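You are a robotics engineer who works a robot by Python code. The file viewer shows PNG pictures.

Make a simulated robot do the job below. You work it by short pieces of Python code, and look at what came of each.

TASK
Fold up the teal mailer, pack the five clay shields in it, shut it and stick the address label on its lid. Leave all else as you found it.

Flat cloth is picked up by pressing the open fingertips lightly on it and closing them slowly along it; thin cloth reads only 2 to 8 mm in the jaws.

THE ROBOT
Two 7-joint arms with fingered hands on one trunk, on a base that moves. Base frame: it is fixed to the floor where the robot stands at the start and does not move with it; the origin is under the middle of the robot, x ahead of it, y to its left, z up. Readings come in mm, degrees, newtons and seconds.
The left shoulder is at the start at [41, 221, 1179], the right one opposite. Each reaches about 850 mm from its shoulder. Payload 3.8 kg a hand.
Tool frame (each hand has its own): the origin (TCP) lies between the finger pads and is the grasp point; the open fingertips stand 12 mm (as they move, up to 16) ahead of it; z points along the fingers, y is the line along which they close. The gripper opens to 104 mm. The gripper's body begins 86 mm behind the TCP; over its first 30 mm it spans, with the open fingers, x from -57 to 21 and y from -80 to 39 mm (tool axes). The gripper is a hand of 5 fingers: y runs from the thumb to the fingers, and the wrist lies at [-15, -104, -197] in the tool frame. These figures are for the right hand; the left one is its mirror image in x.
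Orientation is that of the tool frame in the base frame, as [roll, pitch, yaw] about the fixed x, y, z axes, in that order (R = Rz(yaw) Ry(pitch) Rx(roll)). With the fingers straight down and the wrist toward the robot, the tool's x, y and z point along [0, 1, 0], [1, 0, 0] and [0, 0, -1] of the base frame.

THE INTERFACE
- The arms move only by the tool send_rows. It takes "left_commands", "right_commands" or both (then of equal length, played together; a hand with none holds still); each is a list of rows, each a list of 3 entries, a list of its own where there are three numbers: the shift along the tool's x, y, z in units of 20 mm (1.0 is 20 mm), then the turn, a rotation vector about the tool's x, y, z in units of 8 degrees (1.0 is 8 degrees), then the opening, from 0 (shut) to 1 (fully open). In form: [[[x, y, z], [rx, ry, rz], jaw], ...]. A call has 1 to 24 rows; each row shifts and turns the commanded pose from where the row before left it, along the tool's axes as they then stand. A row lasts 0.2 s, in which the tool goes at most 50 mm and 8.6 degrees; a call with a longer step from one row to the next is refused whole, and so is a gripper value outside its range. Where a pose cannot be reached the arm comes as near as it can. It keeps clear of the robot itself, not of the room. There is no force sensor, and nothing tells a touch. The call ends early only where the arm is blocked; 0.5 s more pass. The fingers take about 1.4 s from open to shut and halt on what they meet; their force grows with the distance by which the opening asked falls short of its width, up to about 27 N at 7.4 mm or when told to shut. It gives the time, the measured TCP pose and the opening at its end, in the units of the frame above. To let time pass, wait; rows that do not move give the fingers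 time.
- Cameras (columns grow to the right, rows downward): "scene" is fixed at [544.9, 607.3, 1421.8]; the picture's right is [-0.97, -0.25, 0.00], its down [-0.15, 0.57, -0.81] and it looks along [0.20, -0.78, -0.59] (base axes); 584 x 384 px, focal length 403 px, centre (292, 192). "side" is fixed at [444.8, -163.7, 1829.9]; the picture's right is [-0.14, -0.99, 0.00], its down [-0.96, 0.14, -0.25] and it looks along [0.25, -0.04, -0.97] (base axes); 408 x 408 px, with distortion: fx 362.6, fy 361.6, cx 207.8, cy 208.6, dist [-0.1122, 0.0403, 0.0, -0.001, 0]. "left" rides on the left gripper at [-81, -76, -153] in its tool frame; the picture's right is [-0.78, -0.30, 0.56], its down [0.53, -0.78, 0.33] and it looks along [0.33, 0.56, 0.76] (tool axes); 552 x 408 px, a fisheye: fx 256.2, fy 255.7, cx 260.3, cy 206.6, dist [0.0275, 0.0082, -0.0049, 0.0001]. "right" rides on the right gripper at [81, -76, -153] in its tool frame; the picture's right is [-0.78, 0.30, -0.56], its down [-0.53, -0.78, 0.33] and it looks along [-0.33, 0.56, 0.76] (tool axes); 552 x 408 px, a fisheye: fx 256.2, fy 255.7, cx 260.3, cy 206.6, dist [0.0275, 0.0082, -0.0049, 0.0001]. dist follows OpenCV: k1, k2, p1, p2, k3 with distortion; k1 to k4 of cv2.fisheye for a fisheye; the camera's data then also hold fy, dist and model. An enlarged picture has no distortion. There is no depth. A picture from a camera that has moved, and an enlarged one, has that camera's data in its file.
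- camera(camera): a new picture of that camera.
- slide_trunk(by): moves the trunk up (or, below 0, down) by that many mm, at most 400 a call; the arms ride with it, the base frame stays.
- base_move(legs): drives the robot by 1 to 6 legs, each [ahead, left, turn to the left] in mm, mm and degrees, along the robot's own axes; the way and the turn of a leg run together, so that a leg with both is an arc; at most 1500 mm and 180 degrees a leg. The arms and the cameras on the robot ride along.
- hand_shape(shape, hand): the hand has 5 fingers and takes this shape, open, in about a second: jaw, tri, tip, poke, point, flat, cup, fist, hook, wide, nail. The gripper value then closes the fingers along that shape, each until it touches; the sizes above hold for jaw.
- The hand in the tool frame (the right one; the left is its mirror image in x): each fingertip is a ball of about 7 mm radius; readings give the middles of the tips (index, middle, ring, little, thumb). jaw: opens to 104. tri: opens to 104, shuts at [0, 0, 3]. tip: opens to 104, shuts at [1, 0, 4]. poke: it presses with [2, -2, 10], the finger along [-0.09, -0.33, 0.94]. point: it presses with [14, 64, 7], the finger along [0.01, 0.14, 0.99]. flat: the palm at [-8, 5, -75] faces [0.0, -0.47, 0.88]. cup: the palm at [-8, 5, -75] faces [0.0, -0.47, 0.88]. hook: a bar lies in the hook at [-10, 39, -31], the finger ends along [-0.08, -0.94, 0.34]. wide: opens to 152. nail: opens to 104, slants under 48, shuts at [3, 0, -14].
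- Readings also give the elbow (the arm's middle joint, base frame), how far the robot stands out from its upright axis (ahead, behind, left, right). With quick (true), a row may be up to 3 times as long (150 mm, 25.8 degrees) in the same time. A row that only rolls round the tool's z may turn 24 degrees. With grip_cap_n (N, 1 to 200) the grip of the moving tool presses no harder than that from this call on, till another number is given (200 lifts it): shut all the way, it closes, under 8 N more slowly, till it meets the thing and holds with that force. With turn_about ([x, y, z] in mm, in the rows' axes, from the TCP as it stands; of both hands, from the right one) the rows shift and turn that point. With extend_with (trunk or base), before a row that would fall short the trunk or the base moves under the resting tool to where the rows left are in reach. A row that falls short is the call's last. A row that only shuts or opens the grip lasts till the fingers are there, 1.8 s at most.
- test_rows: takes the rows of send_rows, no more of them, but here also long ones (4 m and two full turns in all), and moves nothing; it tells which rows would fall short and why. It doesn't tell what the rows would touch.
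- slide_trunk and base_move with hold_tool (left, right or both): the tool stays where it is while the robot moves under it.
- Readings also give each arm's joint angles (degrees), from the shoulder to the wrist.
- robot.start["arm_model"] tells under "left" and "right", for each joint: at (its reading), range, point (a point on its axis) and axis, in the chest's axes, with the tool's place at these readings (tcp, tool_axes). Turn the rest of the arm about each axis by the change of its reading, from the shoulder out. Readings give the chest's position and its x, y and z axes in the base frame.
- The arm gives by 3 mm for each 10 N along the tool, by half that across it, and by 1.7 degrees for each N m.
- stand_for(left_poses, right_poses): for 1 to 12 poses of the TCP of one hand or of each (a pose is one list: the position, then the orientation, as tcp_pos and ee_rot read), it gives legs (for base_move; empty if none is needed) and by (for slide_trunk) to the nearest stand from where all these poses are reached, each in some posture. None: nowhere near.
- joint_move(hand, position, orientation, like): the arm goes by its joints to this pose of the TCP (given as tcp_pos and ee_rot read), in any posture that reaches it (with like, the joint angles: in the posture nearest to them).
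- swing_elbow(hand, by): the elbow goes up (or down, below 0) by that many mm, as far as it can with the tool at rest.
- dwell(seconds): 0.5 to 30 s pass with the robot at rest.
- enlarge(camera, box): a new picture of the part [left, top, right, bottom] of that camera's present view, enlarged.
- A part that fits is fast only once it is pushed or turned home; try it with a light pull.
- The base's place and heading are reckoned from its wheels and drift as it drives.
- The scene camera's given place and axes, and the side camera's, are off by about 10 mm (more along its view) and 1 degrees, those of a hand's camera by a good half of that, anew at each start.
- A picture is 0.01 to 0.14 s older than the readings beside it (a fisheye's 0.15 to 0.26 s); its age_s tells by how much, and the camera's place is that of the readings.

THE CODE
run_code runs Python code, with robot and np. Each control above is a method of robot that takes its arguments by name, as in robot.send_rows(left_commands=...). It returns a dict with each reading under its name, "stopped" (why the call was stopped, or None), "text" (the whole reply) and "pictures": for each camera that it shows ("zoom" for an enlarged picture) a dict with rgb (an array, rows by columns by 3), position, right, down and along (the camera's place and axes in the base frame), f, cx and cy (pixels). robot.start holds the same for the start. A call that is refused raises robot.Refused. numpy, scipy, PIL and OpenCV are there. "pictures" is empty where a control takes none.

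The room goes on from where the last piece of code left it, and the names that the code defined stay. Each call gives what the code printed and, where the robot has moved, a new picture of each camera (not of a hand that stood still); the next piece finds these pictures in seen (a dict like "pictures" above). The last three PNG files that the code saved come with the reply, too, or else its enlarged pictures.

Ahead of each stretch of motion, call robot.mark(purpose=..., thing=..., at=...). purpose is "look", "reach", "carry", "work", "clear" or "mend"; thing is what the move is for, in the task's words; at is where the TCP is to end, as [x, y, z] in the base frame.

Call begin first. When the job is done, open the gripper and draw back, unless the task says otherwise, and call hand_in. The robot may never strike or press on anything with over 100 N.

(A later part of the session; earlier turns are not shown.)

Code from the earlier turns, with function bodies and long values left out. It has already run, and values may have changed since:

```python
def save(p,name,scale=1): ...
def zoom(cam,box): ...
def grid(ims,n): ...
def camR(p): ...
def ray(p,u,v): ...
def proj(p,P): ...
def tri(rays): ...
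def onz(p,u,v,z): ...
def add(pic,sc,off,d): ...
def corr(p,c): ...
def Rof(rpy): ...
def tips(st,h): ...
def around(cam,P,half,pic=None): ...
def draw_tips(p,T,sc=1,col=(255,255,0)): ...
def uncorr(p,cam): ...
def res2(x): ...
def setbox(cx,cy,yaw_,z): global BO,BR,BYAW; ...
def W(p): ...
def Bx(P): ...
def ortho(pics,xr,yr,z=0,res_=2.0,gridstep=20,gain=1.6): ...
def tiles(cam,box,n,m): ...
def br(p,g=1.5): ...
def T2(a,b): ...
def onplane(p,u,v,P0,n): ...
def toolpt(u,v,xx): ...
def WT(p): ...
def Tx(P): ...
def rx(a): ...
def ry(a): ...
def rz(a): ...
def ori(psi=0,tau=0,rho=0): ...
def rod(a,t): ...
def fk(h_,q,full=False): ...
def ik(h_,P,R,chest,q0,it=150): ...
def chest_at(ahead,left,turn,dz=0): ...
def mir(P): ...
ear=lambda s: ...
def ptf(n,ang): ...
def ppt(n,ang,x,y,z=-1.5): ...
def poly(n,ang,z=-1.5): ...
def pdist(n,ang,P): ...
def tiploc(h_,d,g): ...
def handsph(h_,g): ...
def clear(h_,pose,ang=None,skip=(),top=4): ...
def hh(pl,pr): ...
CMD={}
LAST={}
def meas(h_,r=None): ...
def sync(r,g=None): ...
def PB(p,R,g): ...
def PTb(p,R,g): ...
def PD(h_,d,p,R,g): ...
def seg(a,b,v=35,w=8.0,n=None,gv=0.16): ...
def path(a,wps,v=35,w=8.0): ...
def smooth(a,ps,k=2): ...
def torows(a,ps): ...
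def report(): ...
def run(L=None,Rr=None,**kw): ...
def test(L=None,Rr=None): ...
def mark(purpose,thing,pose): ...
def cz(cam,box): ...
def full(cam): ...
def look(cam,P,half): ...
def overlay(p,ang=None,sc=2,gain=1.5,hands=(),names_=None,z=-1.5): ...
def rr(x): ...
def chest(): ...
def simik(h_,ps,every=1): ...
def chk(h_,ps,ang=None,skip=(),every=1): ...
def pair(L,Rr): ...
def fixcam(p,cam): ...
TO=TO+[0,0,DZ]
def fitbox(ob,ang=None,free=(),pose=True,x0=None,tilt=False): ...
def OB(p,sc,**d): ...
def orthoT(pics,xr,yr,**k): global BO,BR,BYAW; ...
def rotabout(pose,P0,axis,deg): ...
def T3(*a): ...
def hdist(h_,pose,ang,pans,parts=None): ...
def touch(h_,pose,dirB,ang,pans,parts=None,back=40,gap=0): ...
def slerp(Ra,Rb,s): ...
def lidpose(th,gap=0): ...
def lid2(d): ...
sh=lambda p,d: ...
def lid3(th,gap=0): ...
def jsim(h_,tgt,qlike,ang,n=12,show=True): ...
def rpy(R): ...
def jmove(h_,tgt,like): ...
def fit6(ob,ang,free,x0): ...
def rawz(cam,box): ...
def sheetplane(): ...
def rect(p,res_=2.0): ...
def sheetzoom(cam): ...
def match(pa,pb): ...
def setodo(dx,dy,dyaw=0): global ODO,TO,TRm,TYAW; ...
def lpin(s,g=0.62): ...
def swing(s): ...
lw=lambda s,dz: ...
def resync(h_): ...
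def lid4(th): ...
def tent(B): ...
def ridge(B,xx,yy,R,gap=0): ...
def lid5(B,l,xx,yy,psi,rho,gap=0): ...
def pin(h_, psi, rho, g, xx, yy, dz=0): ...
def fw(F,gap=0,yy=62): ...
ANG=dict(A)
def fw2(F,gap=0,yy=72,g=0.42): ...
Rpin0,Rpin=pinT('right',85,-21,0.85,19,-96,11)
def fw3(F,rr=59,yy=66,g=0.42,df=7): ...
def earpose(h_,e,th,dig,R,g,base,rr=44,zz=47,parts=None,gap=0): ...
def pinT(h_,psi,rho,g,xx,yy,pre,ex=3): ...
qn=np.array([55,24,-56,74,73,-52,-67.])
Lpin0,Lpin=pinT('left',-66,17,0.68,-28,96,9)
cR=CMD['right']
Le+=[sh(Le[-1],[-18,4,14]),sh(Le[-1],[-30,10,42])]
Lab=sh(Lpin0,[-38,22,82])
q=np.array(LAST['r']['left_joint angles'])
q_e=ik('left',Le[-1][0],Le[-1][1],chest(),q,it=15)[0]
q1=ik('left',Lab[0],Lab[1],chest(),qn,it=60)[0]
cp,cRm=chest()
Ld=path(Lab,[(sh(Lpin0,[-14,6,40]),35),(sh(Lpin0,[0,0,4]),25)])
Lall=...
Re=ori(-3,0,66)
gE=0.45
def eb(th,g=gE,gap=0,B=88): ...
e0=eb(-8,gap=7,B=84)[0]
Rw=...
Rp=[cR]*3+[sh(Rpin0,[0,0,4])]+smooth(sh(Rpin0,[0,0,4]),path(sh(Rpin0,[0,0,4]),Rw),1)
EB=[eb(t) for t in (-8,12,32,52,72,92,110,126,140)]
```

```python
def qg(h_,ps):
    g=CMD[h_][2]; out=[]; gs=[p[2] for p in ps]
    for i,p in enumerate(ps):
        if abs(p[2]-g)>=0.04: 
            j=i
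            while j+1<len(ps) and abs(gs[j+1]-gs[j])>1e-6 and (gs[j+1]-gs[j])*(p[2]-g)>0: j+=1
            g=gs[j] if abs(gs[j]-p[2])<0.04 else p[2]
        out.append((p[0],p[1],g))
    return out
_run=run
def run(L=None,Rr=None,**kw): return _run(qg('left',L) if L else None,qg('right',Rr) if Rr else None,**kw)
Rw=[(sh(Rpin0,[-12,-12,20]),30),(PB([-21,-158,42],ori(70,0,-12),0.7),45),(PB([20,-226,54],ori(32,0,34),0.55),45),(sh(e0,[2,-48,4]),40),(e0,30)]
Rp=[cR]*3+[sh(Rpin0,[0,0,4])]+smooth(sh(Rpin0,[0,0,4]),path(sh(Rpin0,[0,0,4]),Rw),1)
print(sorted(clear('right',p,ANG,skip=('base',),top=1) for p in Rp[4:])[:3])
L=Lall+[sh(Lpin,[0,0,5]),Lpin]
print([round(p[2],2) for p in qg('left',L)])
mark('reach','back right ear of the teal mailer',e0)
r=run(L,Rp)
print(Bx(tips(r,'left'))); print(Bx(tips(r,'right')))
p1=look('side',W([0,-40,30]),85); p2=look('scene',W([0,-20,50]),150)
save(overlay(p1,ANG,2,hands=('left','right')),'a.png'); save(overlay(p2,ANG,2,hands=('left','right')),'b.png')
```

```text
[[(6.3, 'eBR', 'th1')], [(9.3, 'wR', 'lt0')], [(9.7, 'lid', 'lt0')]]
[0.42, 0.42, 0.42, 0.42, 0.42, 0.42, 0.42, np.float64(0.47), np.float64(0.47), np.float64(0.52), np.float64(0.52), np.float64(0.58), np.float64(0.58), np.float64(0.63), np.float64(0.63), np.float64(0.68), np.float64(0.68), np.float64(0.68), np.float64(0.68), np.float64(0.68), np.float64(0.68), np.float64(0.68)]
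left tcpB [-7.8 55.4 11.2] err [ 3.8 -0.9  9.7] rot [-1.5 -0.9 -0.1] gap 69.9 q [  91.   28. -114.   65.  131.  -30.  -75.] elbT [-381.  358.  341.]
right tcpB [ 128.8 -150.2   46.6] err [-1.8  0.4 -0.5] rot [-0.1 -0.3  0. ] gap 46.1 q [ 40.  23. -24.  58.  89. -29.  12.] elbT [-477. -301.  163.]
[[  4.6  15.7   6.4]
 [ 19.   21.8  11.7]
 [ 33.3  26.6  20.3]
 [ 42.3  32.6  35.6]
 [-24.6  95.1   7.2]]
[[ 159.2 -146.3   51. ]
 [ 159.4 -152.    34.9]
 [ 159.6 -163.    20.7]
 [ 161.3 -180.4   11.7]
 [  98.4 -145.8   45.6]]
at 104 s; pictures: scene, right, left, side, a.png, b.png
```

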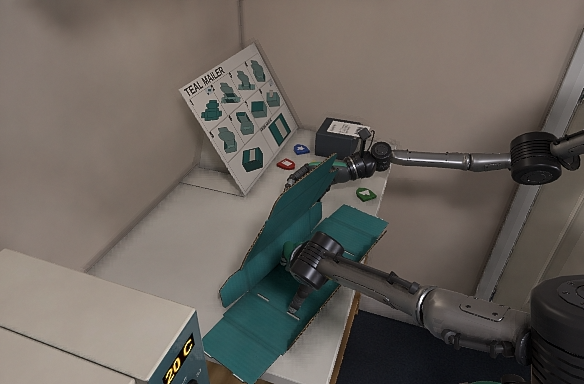

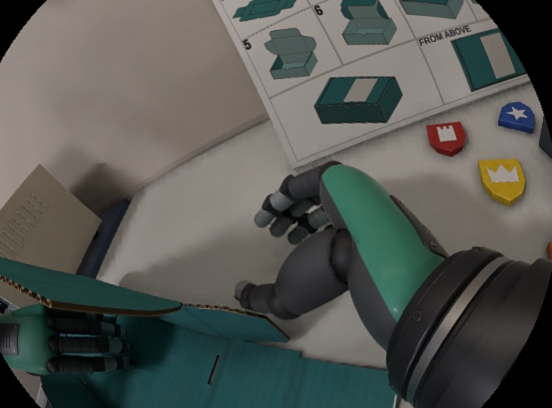

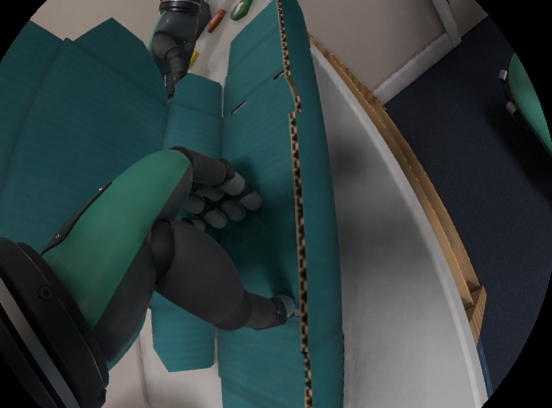

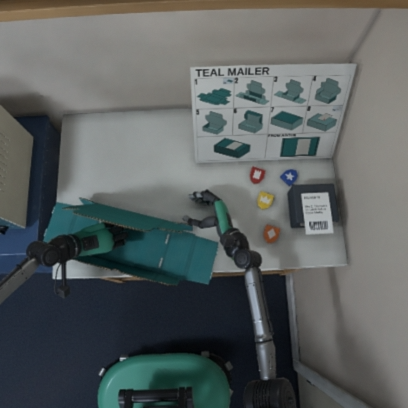

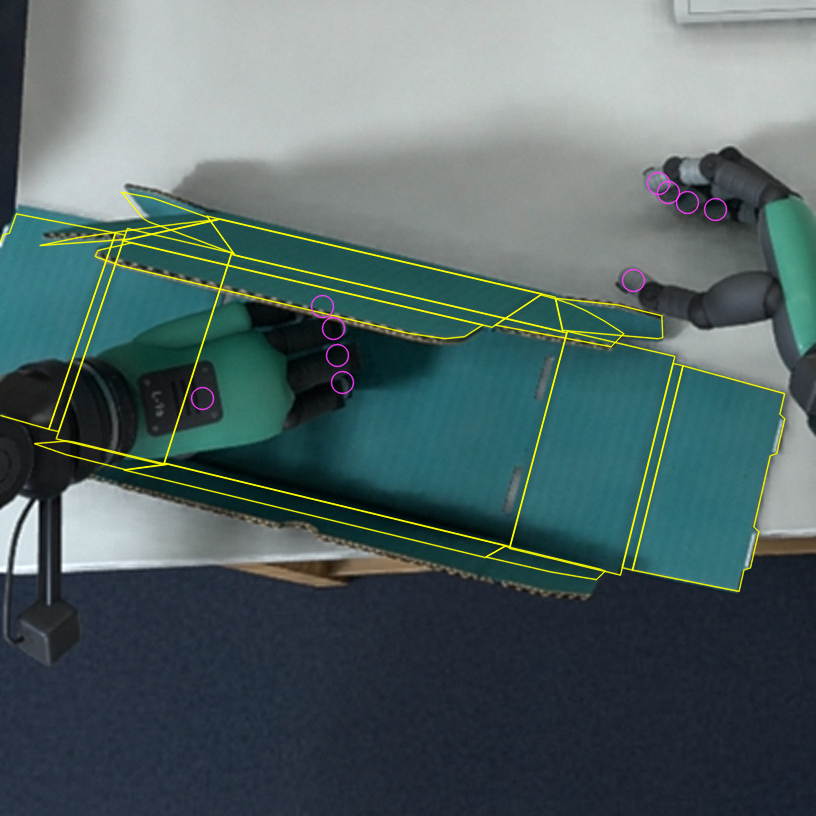

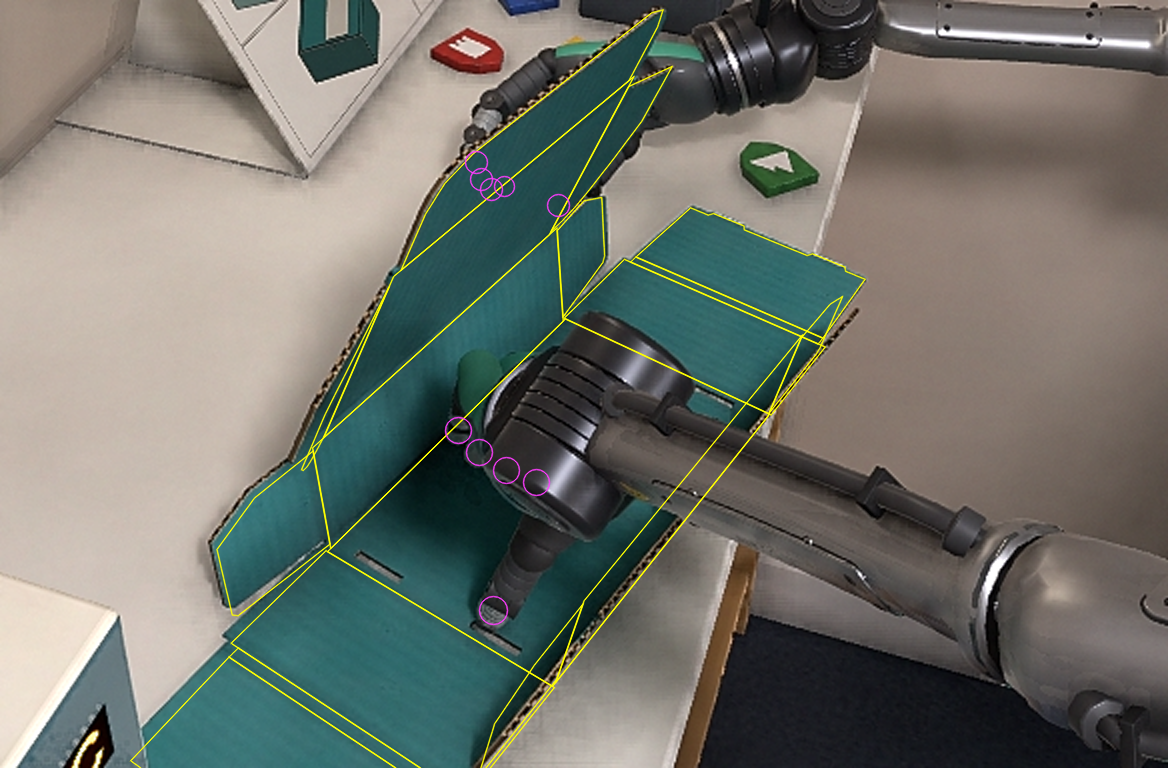

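```python
ob=OB(p1,2,eRF=(590,598),iRF=(740,591),iRB=(785,393),eRB=(662,314),eLB=(125,186),wL=(45,236),sRF=(513,490),sRB=(545,377))+OB(p2,2,iRF=(866,279),iRB=(692,208),eRF=(858,311),sLB=(380,566),sLF=(497,637),wR=(671,68),eLB=(210,543))
x,A=fitbox(ob,dict(ANG,F=70),free=('B','lid','wL','F'))
setbox(x[0],x[1],x[2],TO[2]); ANG=dict(A)
EB=[eb(-8,B=85),eb(12,B=90),eb(32,B=91),eb(52,B=91),eb(72,B=90),eb(92,B=88),eb(110,B=86),eb(125,g=0.38,B=85),eb(140,g=0.33,B=85)]
for p,a in EB: print(np.round(Bx(p[0]+p[1]@tiploc('right','th',p[2]))),np.round(Bx(p[0]+p[1]@tiploc('right','ix',p[2]))),clear('right',p,a,top=4),hh(CMD['left'],p))
Rp=[p for p,a in EB]
mark('work','back right ear of the teal mailer',Rp[-1])
r=run(None,Rp)
print(Bx(tips(r,'right')))
a=EB[-1][1]
p1=look('side',W([20,-100,30]),50); p2=look('scene',W([20,-90,50]),70)
save(overlay(p1,a,2,hands=('left','right')),'a.png'); save(overlay(p2,a,2,hands=('left','right')),'b.png')
```

```text
centre T [-76.3  42.   -0. ] yawT -16.6 pitch -0.0 {'B': 81.4, 'lid': 29.8, 'wL': 16.8, 'F': 64.2} res [ 0.2  0.2 -1.4  0.2  0.3  0.5  1.1  0.4  0.1 -0.5 -0.2  0.  -0.1 -0.3 -0.5  0.1 -0.5 -0.5 -0.3 -1.5  0.4 -0.7  0.   0.5 -0.1  0.4  0.  -0.1  0.1  0.6]
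[  91. -148.   46.] [ 153. -148.   51.] [(0.1, 'eBR', 'th2'), (8.9, 'table', 'lt1'), (37.7, 'B', 'th2'), (37.7, 'wR', 'th2')] (157.9, 'md0', 'th2')
[  66. -151.   46.] [ 128. -151.   51.] [(0.0, 'eBR', 'th2'), (8.9, 'table', 'lt1'), (33.6, 'wR', 'th2'), (34.3, 'green', 'palm')] (150.9, 'md0', 'th2')
[  50. -148.   46.] [ 111. -148.   51.] [(0.0, 'eBR', 'th2'), (8.9, 'table', 'lt1'), (31.7, 'wR', 'th2'), (32.3, 'green', 'palm')] (143.3, 'md0', 'th2')
[  37. -140.   46.] [  98. -140.   51.] [(0.0, 'eBR', 'th2'), (8.9, 'table', 'lt1'), (23.5, 'oR', 'lt2'), (25.0, 'iR', 'lt1')] (132.6, 'md0', 'th2')
[  28. -128.   46.] [  89. -128.   51.] [(0.0, 'eBR', 'th2'), (8.9, 'table', 'lt1'), (13.9, 'oR', 'lt1'), (17.3, 'sR', 'lt1')] (119.3, 'md0', 'th2')
[  24. -113.   46.] [  86. -113.   51.] [(0.0, 'eBR', 'th2'), (8.9, 'table', 'lt1'), (9.8, 'B', 'ix2'), (11.5, 'oR', 'lt1')] (104.3, 'md0', 'th2')
[ 26. -99.  46.] [ 87. -99.  51.] [(0.0, 'eBR', 'th2'), (8.3, 'B', 'ix2'), (8.9, 'table', 'lt1'), (12.4, 'lid', 'ix2')] (90.7, 'md0', 'th2')
[ 30. -88.  46.] [ 84. -88.  51.] [(0.0, 'eBR', 'th2'), (4.3, 'B', 'ix2'), (8.8, 'table', 'lt1'), (9.3, 'lid', 'ix2')] (80.5, 'md0', 'th2')
[ 36. -78.  46.] [ 85. -77.  51.] [(0.1, 'eBR', 'th2'), (5.1, 'B', 'ix2'), (8.6, 'wR', 'palm'), (8.7, 'table', 'lt1')] (72.3, 'md0', 'th2')
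left tcpB [-11.   54.7  11.1] err [ 3.8 -1.4  9.6] rot [-1.4 -0.9 -0.2] gap 70.1 q [  91.   28. -114.   65.  131.  -30.  -75.] elbT [-381.  358.  341.]
right tcpB [ 60.1 -81.1  48.8] err [-1.   0.6  1.7] rot [ 0.1 -0.5  0.1] gap 29.0 q [ 31.  22. -30.  77.  59. -21.  45.] elbT [-515. -296.  137.]
[[  78.6  -77.4   53.5]
 [  80.4  -83.6   37.8]
 [  79.7  -93.2   23.8]
 [  80.5 -111.2   14.6]
 [  45.9  -79.2   48.8]]
at 107 s; pictures: scene, right, side, a.png, b.png
```

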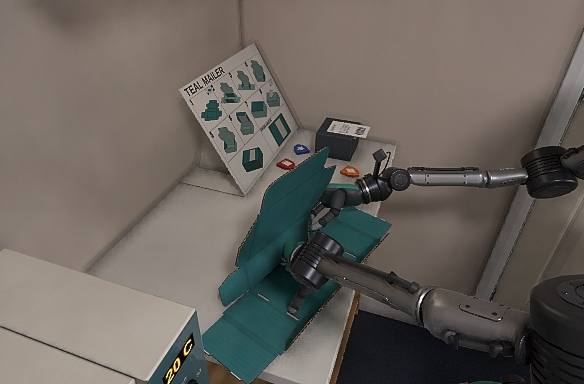

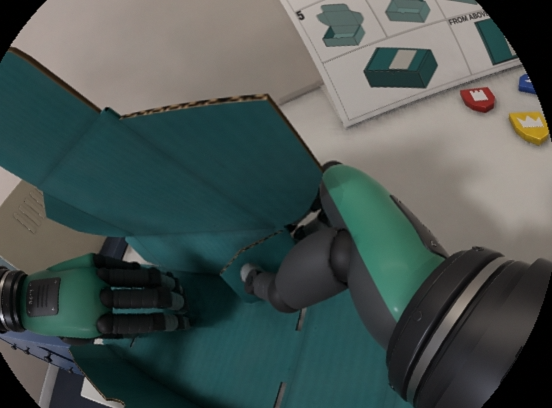

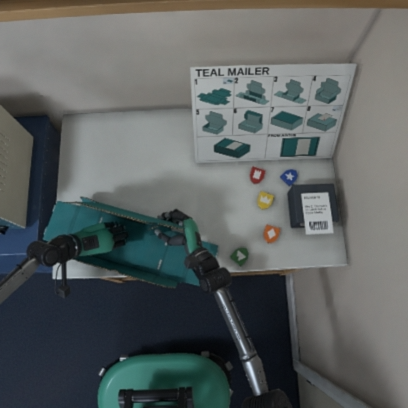

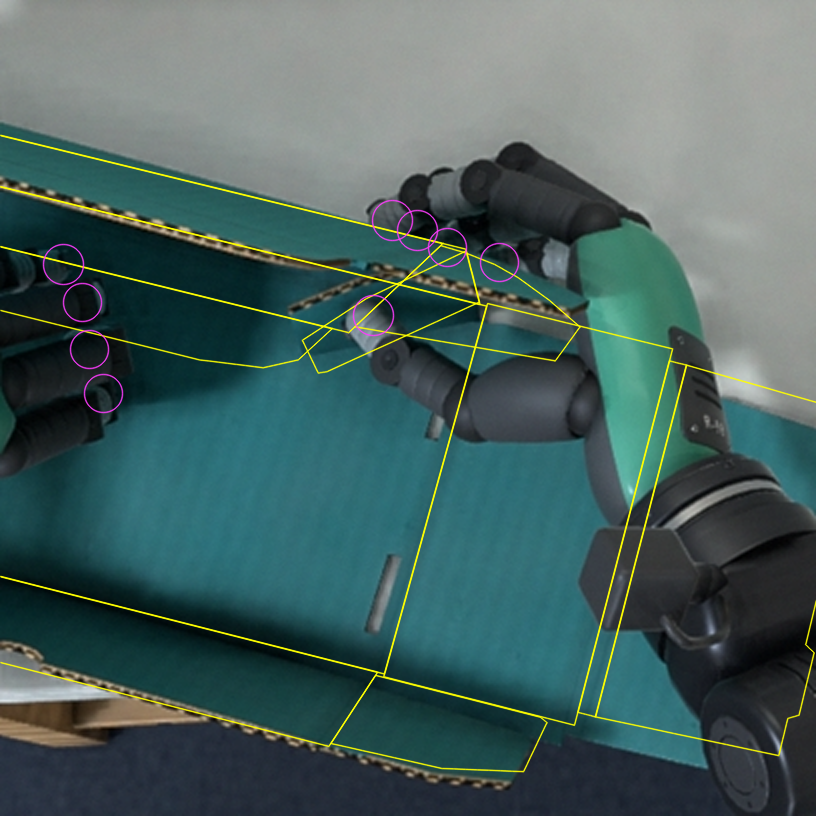

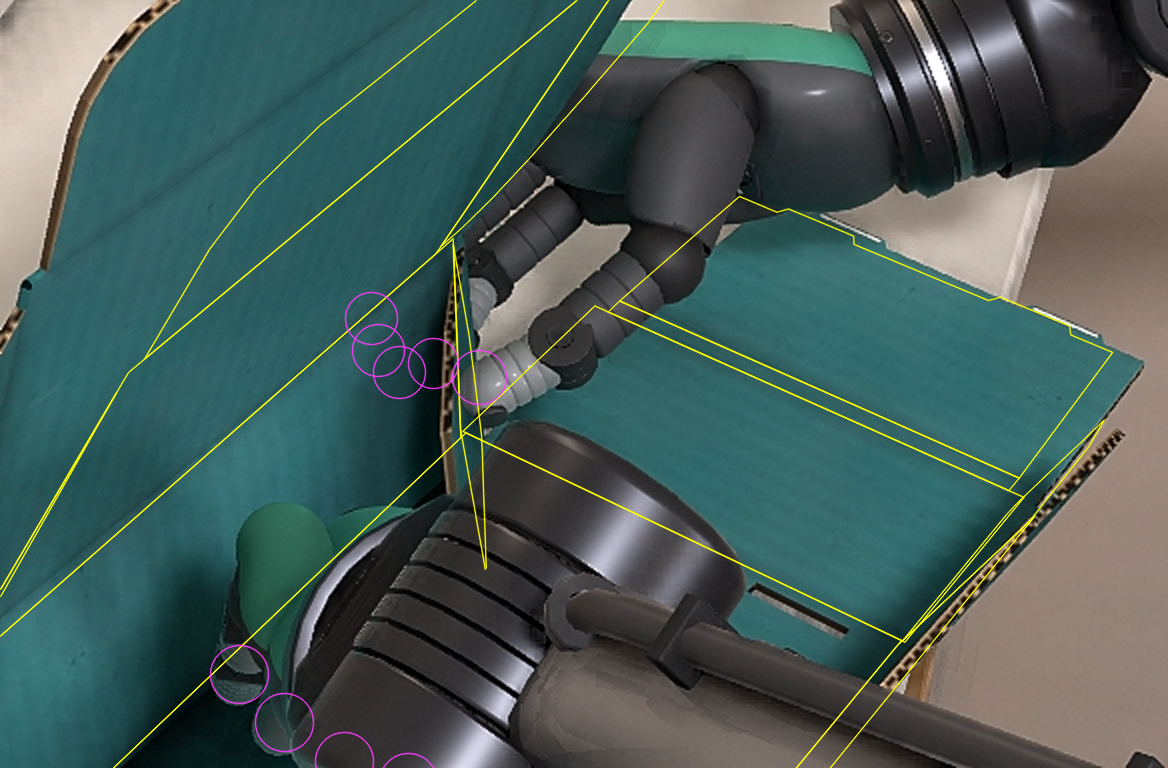

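```python
p1=look('side',W([0,-60,30]),70); p2=look('scene',W([0,-60,50]),110)
save(overlay(p1,None,2),'a.png'); save(overlay(p2,None,2),'b.png')
```

```text
at 107 s; pictures: a.png, b.png
```

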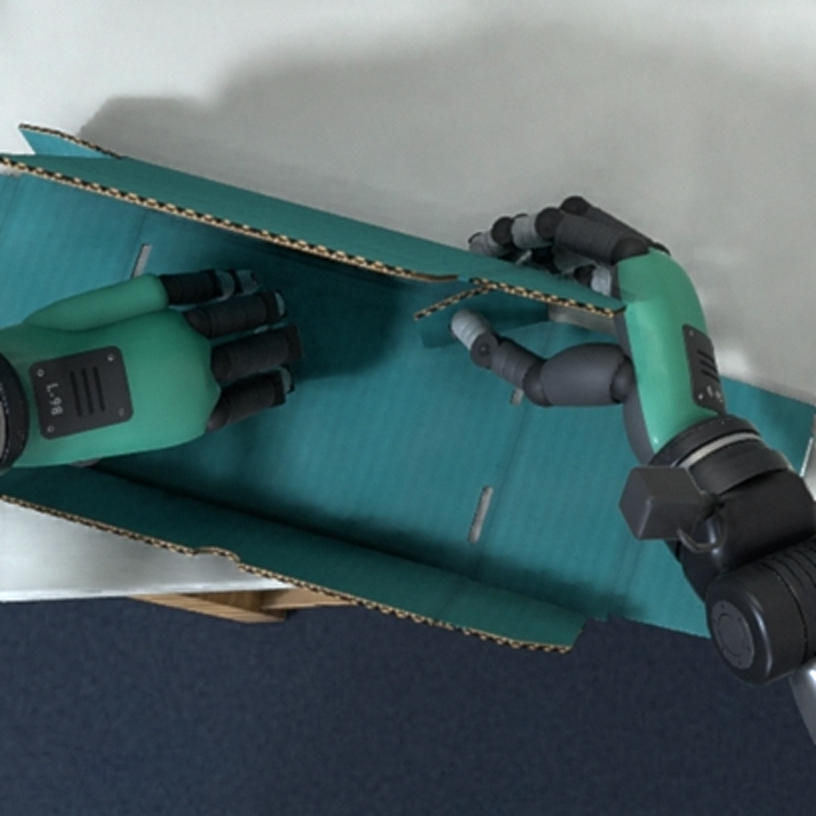

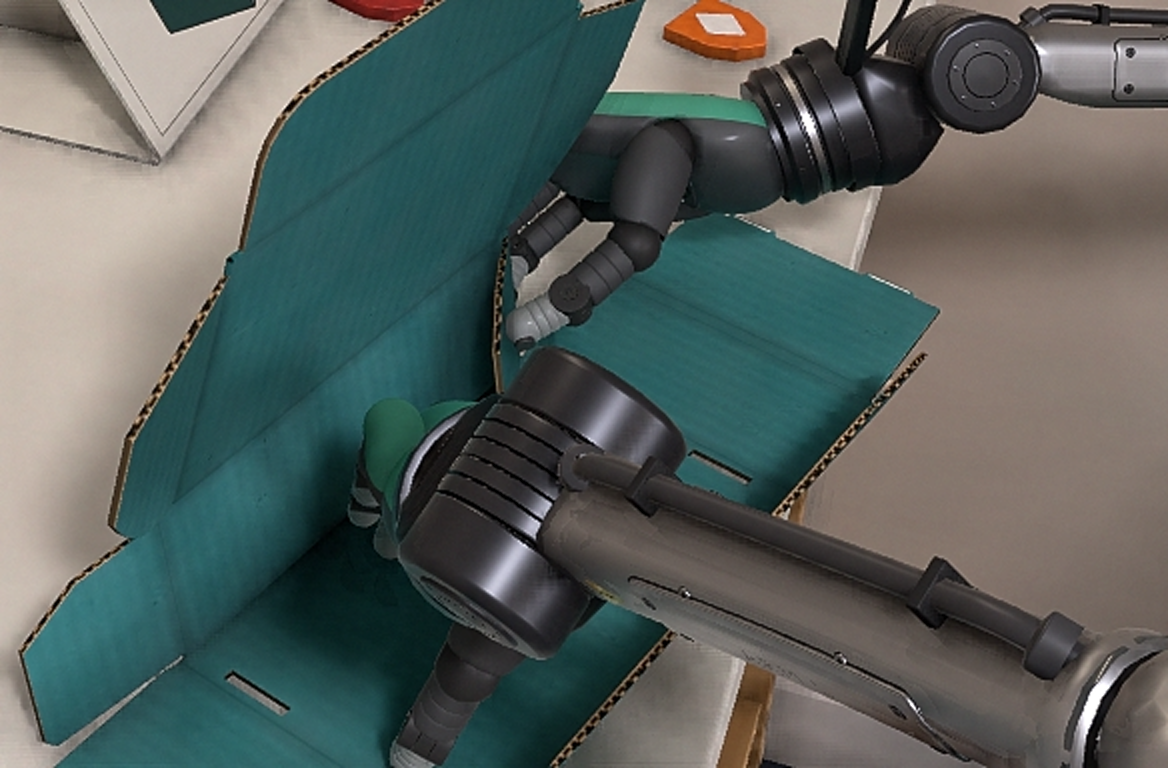

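```python
ob=OB(p1,2,eRF=(570,648),sRF=(481,514),eLB=(20,126),eRB=(416,317),wR=(622,313))+OB(p2,2,iRF=(941,311),eRF=(923,354),sRF=(719,466),sLB=(258,693),eLB=(22,655),wL=(127,440))
x,A=fitbox(ob,dict(ANG,eBR=148),free=('B','lid','wL','F','eBR'))
setbox(x[0],x[1],x[2],TO[2]); ANG=dict(A); ANG.update(eBR=72,B=82)
Rf=ori(8,0,62)
def ef(th,F,g=gE,gap=0,rr=44): return earpose('right','eFR',th,'ix',Rf,g,dict(ANG,F=F),zz=50,gap=gap,rr=rr)
f0=ef(0,64,gap=8,rr=42)[0]
EF=[ef(0,66),ef(12,76),ef(30,80),ef(50,80),ef(70,78),ef(90,74),ef(108,72),ef(124,74),ef(140,80,g=0.32)]
for p,a in EF: print(np.round(Bx(p[0]+p[1]@tiploc('right','th',p[2]))),np.round(Bx(p[0]+p[1]@tiploc('right','ix',p[2]))),clear('right',p,a,top=4),hh(CMD['left'],p))
cR=CMD['right']
o1=eb(118,g=0.45,gap=2)[0]; o2=eb(80,gap=5)[0]
Rw=[(o1,20),(o2,25),(sh(o2,[-12,-52,5]),35),(sh(f0,[70,-62,8]),45),(sh(f0,[-3,-50,4]),45),(f0,30)]
Rp=[o1]+smooth(o1,path(o1,Rw[1:]),1)
chk('right',Rp,ANG); simik('right',Rp+[p for p,a in EF],3); test(None,Rp+[p for p,a in EF])
```

```text
centre T [-78.5  42.7  -0. ] yawT -18.5 pitch 0.0 {'B': 80.7, 'lid': 22.5, 'wL': 16.3, 'F': 66.0, 'eBR': 147.6} res [ 0.4  0.5 -0.2  0.3  0.1  0.1  1.5 -0.3 -3.  -0.6 -0.5  0.5  0.1 -0.5  0.3  0.4 -0.2 -0.6  0.5 -0.3  0.3 -0.6]
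[-171. -162.   45.] [-111. -150.   50.] [(0.1, 'eFR', 'md1'), (28.0, 'oR', 'rg1'), (31.1, 'iR', 'rg1'), (31.1, 'sR', 'rg1')] (162.2, 'ix0', 'ix2')
[-146. -164.   45.] [ -86. -152.   50.] [(0.1, 'eFR', 'ix2'), (14.7, 'iR', 'lt1'), (16.5, 'sR', 'lt2'), (16.8, 'oR', 'lt2')] (153.7, 'ix0', 'ix2')
[-125. -162.   45.] [ -65. -150.   50.] [(0.1, 'eFR', 'ix2'), (8.3, 'iR', 'lt1'), (9.8, 'sR', 'lt2'), (12.7, 'oR', 'lt2')] (144.4, 'ix0', 'ix2')
[-108. -153.   45.] [ -48. -141.   50.] [(0.0, 'eFR', 'ix2'), (8.3, 'iR', 'lt1'), (8.8, 'sR', 'lt2'), (9.1, 'oR', 'lt2')] (130.2, 'ix0', 'ix2')
[-100. -141.   45.] [ -40. -129.   50.] [(0.1, 'eFR', 'ix2'), (8.3, 'sR', 'lt1'), (8.4, 'iR', 'lt1'), (8.5, 'oR', 'lt2')] (116.6, 'ix0', 'ix2')
[ -99. -126.   45.] [ -39. -114.   50.] [(-0.0, 'eFR', 'ix2'), (8.3, 'oR', 'lt1'), (10.7, 'sR', 'lt1'), (11.3, 'table', 'lt1')] (102.6, 'ix0', 'ix2')
[-100. -113.   45.] [ -40. -102.   50.] [(0.0, 'eFR', 'ix2'), (8.3, 'oR', 'lt1'), (10.5, 'F', 'th2'), (11.3, 'table', 'lt1')] (90.4, 'ix0', 'ix2')
[-101. -102.   45.] [-41. -90.  50.] [(0.0, 'eFR', 'ix2'), (8.3, 'oR', 'lt1'), (8.5, 'F', 'th2'), (11.3, 'table', 'lt1')] (79.3, 'ix0', 'ix2')
[-88. -88.  45.] [-41. -78.  50.] [(-0.4, 'F', 'th1'), (-0.4, 'eFR', 'th1'), (8.1, 'oR', 'lt1'), (10.3, 'base', 'lt2')] (68.4, 'ix0', 'ix2')
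0 [ 56. -99.  47.] [(-11.3, 'eBR', 'th1'), (3.2, 'B', 'ix2'), (7.6, 'lid', 'ix2')]
1 [  57. -115.   47.] [(-10.0, 'eBR', 'th2'), (5.5, 'B', 'ix2'), (8.9, 'table', 'lt1')]
2 [  57. -133.   48.] [(-0.9, 'eBR', 'th2'), (9.5, 'table', 'lt1'), (13.1, 'oR', 'lt1')]
3 [  53. -157.   50.] [(11.4, 'table', 'lt1'), (15.0, 'iR', 'lt1'), (17.9, 'oR', 'lt2')]
4 [  37. -180.   52.] [(11.0, 'iR', 'lt1'), (13.7, 'table', 'lt1'), (21.2, 'sR', 'rg2')]
5 [   4. -195.   53.] [(12.7, 'iR', 'lt1'), (15.7, 'table', 'lt1'), (21.6, 'green', 'lt0')]
6 [ -39. -208.   54.] [(14.7, 'iR', 'lt2'), (17.5, 'table', 'lt1'), (27.9, 'green', 'lt0')]
7 [ -81. -215.   54.] [(15.7, 'iR', 'lt2'), (28.7, 'table', 'lt2'), (42.5, 'sR', 'rg2')]
8 [-119. -214.   52.] [(23.3, 'iR', 'lt2'), (29.8, 'eFR', 'ix2'), (45.3, 'sR', 'rg2')]
9 [-146. -203.   50.] [(32.0, 'eFR', 'ix2'), (39.6, 'iR', 'rg1'), (53.8, 'sR', 'rg2')]
10 [-154. -183.   48.] [(25.0, 'eFR', 'md1'), (44.4, 'iR', 'rg1'), (47.3, 'oR', 'rg1')]
11 [-152. -158.   46.] [(9.5, 'eFR', 'md1'), (37.7, 'oR', 'rg1'), (41.3, 'iR', 'rg1')]
0 [ 27.  24. -27.  82.  52. -22.  52.] 0 0 elb [-535. -306.  130.] wr [-222. -204.  114.]
3 [ 24.  36. -28.  87.  64. -19.  49.] 0 0 elb [-556. -356.  149.] wr [-244. -258.  116.]
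6 [  9.  54. -26. 106.  78. -15.  43.] 0 0 elb [-622. -426.  194.] wr [-328. -294.  129.]
9 [-13.  56. -16. 123.  54. -13.  60.] 0 0 elb [-686. -436.  206.] wr [-417. -263.  130.]
12 [ -6.  46. -21. 120.  45. -20.  62.] 0 0 elb [-674. -399.  162.] wr [-397. -224.  126.]
15 [ 11.  47. -30. 109.  56. -19.  58.] 0 0 elb [-616. -402.  168.] wr [-335. -235.  126.]
18 [ 14.  39. -31. 106.  49. -24.  59.] 0 0 elb [-599. -367.  142.] wr [-315. -200.  126.]
20 [ 17.  34. -32. 103.  46. -26.  59.] 0 0 elb [-586. -346.  131.] wr [-302. -179.  126.]
right 21 every row is in reach
right fingertips at the last pose, as now bent (base frame): [[566.0, -25.0, 853.0], [565.0, -33.0, 838.0], [557.0, -43.0, 825.0], [554.0, -60.0, 818.0], [528.0, -19.0, 849.0]]
at 107 s; pictures: scene, side
```

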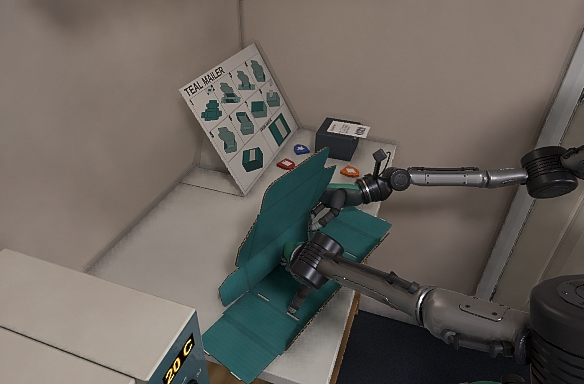

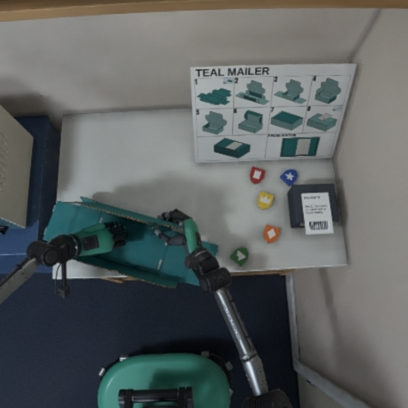

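```python
Rf=ori(12,0,48)
def ef(th,F,g=gE,gap=0,rr=45): return earpose('right','eFR',th,'ix',Rf,g,dict(ANG,F=F),zz=44,gap=gap,rr=rr)
f0=ef(0,64,gap=8,rr=40)[0]
EF=[ef(0,66,rr=41),ef(12,76),ef(30,80),ef(50,80),ef(70,78),ef(90,74),ef(108,72),ef(124,74),ef(140,80,g=0.33)]
for p,a in EF: print(np.round(Bx(p[0]+p[1]@tiploc('right','th',p[2]))),np.round(Bx(p[0]+p[1]@tiploc('right','ix',p[2]))),clear('right',p,a,top=4),hh(CMD['left'],p))
Rw=[(o2,25),(sh(o2,[-12,-50,5]),35),(sh(f0,[70,-58,8]),45),(sh(f0,[-1,-46,4]),45),(f0,30)]
Rp=[o1]+smooth(o1,path(o1,Rw),1)
chk('right',Rp[3:],ANG,every=2); simik('right',Rp+[p for p,a in EF],3)
mark('reach','front right ear of the teal mailer',f0)
r=run(None,Rp)
print(Bx(tips(r,'right')))
p1=look('side',W([-20,-100,30]),60); p2=look('scene',W([0,-90,50]),90)
save(overlay(p1,ANG,2,hands=('left','right')),'a.png'); save(overlay(p2,ANG,2,hands=('left','right')),'b.png')
```

```text
[-174. -164.   40.] [-115. -147.   44.] [(0.0, 'eFR', 'md1'), (31.3, 'oR', 'rg1'), (34.1, 'iR', 'rg1'), (34.1, 'sR', 'rg1')] (161.9, 'ix0', 'ix2')
[-148. -172.   40.] [ -89. -154.   44.] [(0.1, 'eFR', 'ix1'), (18.5, 'iR', 'lt2'), (18.6, 'oR', 'rg2'), (19.9, 'sR', 'rg2')] (156.8, 'ix0', 'ix2')
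[-126. -170.   40.] [ -67. -153.   44.] [(0.1, 'eFR', 'ix1'), (13.4, 'iR', 'lt2'), (14.3, 'oR', 'rg2'), (14.3, 'sR', 'rg2')] (147.5, 'ix0', 'ix2')
[-107. -161.   40.] [ -48. -144.   44.] [(0.0, 'eFR', 'ix1'), (13.4, 'iR', 'lt2'), (14.1, 'sR', 'lt2'), (14.3, 'oR', 'rg2')] (133.0, 'ix0', 'ix2')
[ -97. -146.   40.] [ -38. -129.   44.] [(0.1, 'eFR', 'ix2'), (13.4, 'oR', 'lt2'), (13.6, 'sR', 'lt2'), (14.8, 'iR', 'lt2')] (116.2, 'ix0', 'ix2')
[ -95. -132.   40.] [ -36. -115.   44.] [(0.0, 'eFR', 'ix2'), (13.4, 'oR', 'lt2'), (16.4, 'sR', 'lt1'), (16.4, 'table', 'lt2')] (101.7, 'ix0', 'ix2')
[ -97. -118.   40.] [ -38. -101.   44.] [(0.0, 'eFR', 'ix2'), (11.2, 'F', 'th2'), (13.4, 'oR', 'lt2'), (16.4, 'table', 'lt2')] (89.1, 'ix0', 'ix2')
[ -97. -106.   40.] [-38. -89.  44.] [(0.0, 'eFR', 'ix2'), (7.0, 'F', 'th2'), (13.4, 'oR', 'lt2'), (14.8, 'base', 'rg2')] (77.6, 'ix0', 'ix2')
[-86. -92.  40.] [-39. -77.  44.] [(-2.5, 'F', 'th1'), (-2.5, 'eFR', 'th1'), (13.0, 'oR', 'lt2'), (13.6, 'eBR', 'rg0')] (66.8, 'ix0', 'ix2')
0 [  53. -156.   50.] [(11.4, 'table', 'lt1'), (15.0, 'iR', 'lt1'), (17.4, 'oR', 'lt2')]
2 [  14. -190.   52.] [(14.1, 'iR', 'lt1'), (17.1, 'table', 'lt1'), (24.9, 'green', 'lt0')]
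4 [ -52. -208.   50.] [(19.2, 'iR', 'lt2'), (22.2, 'table', 'lt2'), (34.1, 'eFR', 'th2')]
6 [-120. -211.   48.] [(22.6, 'eFR', 'ix2'), (26.0, 'iR', 'lt2'), (44.3, 'sR', 'md2')]
8 [-155. -182.   44.] [(22.8, 'eFR', 'md1'), (45.1, 'iR', 'rg1'), (48.0, 'oR', 'rg1')]
9 [-155. -159.   42.] [(9.1, 'eFR', 'md1'), (39.5, 'oR', 'rg1'), (42.6, 'F', 'ix2')]
0 [ 27.  24. -27.  82.  52. -22.  52.] 0 0 elb [-535. -306.  130.] wr [-222. -204.  114.]
3 [ 24.  35. -28.  87.  64. -19.  49.] 0 0 elb [-556. -356.  149.] wr [-244. -257.  116.]
6 [ 14.  50. -26. 104.  63. -24.  51.] 0 0 elb [-605. -412.  181.] wr [-304. -283.  145.]
9 [ -1.  60. -21. 123.  50. -27.  62.] 0 0 elb [-650. -446.  219.] wr [-381. -263.  169.]
12 [ -1.  48. -25. 126.  33. -35.  68.] 0 0 elb [-655. -407.  169.] wr [-397. -203.  163.]
15 [ 11.  50. -29. 116.  46. -33.  61.] 0 0 elb [-616. -412.  179.] wr [-343. -228.  163.]
18 [ 20.  42. -33. 108.  45. -37.  58.] 0 0 elb [-579. -379.  158.] wr [-301. -201.  163.]
21 [ 23.  34. -35. 104.  40. -40.  60.] 0 0 elb [-560. -349.  143.] wr [-287. -166.  163.]
left tcpB [-11.4  53.9  10.1] err [ 3.  -1.8  8.6] rot [-1.3 -0.9 -0.1] gap 68.4 q [  91.   28. -114.   65.  131.  -30.  -75.] elbT [-383.  353.  339.]
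right tcpB [-157.4 -160.4   40.5] err [-2.8 -1.8 -1.3] rot [-0.  -0.3  0. ] gap 46.0 q [ -4.  44. -21. 126.  35. -38.  62.] elbT [-664. -395.  154.]
[[-128.8 -147.6   42.7]
 [-126.3 -157.8   30.2]
 [-123.2 -171.9   19.4]
 [-117.3 -189.7   15.9]
 [-188.4 -164.5   38.7]]
at 110 s; pictures: scene, right, side, a.png, b.png
```

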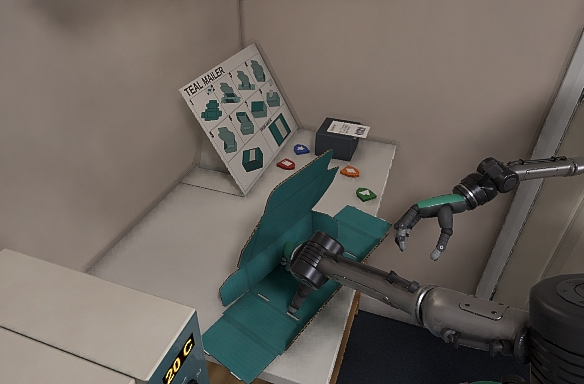

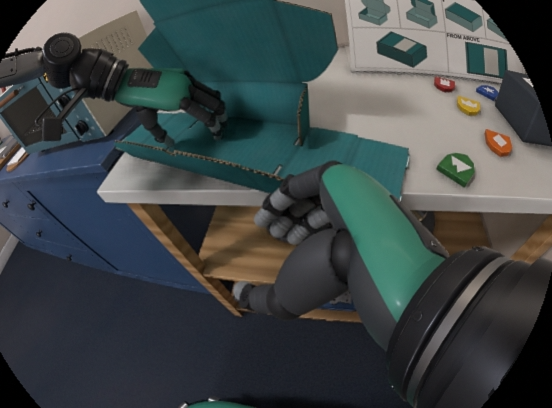

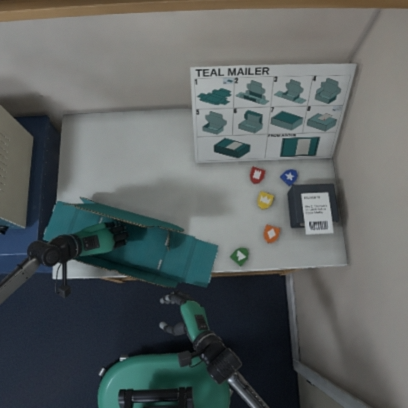

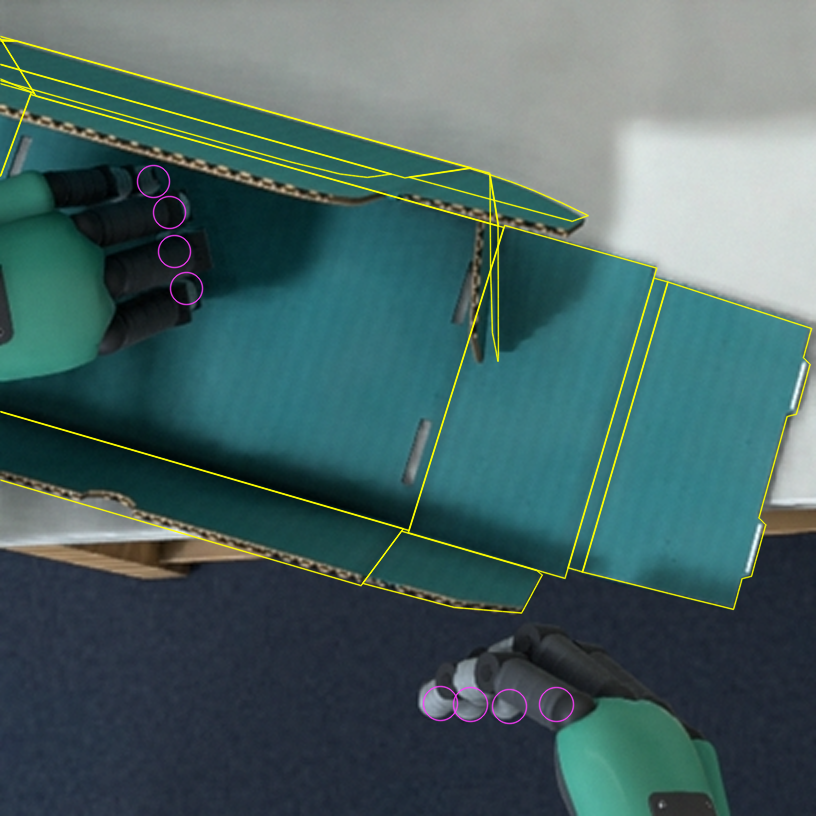

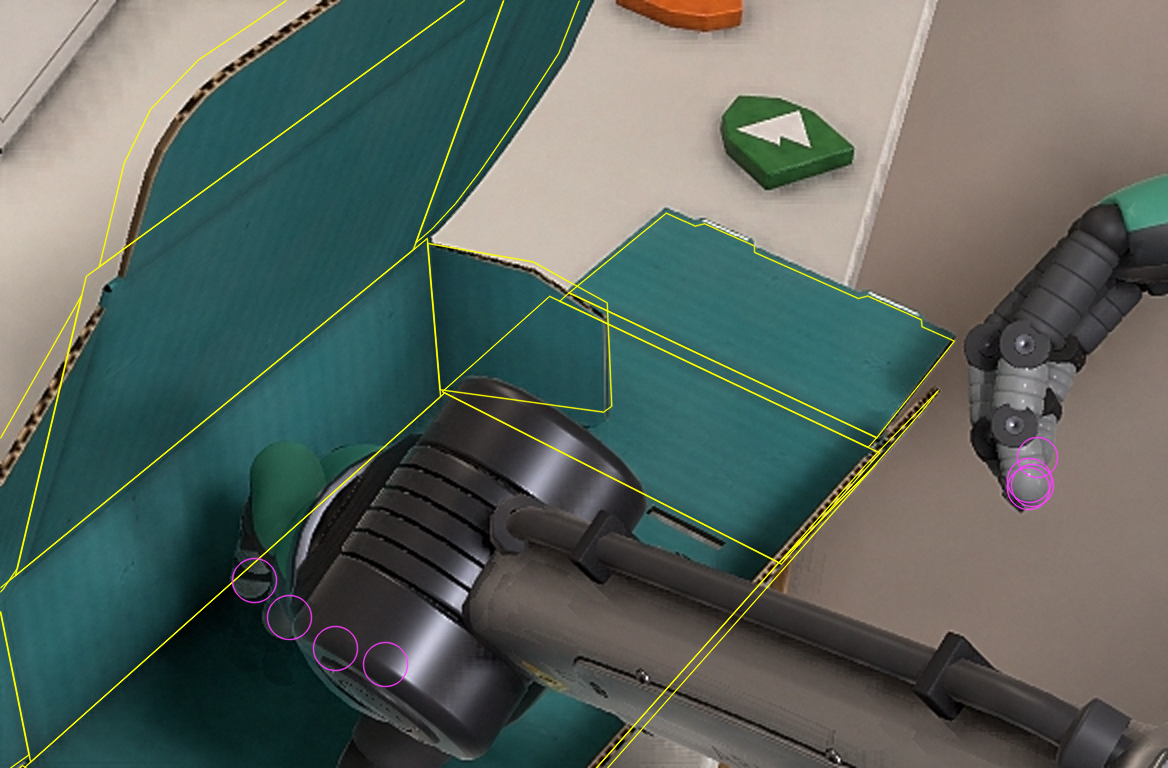

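```python
ANG.update(eBR=77,B=86,lid=24)
EF=[ef(0,67,rr=43),ef(12,77,rr=48),ef(30,80,rr=49),ef(50,80,rr=48),ef(70,78,rr=46),ef(90,74),ef(108,72),ef(124,75),ef(141,82,g=0.33)]
Rp=[p for p,a in EF]
mark('work','front right ear of the teal mailer',Rp[-1])
r=run(None,Rp,grip_cap_n=8)
print(Bx(tips(r,'right')))
a=EF[-1][1]
p1=look('side',W([-20,-100,30]),60); p2=look('scene',W([0,-90,50]),90)
save(overlay(p1,a,2,hands=('left','right')),'a.png'); save(overlay(p2,a,2,hands=('left','right')),'b.png')
```

```text
left tcpB [-11.3  53.8  10.2] err [ 3.  -1.9  8.7] rot [-1.3 -1.  -0.1] gap 69.1 q [  91.   28. -114.   65.  131.  -30.  -75.] elbT [-383.  353.  339.]
right tcpB [-61.3 -88.7  41. ] err [-0.8 -0.5 -0.9] rot [-0.1 -0.2 -0.1] gap 39.2 q [ 21.  31. -31. 105.  39. -42.  56.] elbT [-567. -339.  134.]
[[ -36.4  -77.4   42.8]
 [ -34.1  -88.4   31.1]
 [ -34.8 -101.4   20. ]
 [ -27.8 -120.1   16.9]
 [ -87.2  -91.5   38.6]]
at 113 s; pictures: scene, right, side, a.png, b.png
```

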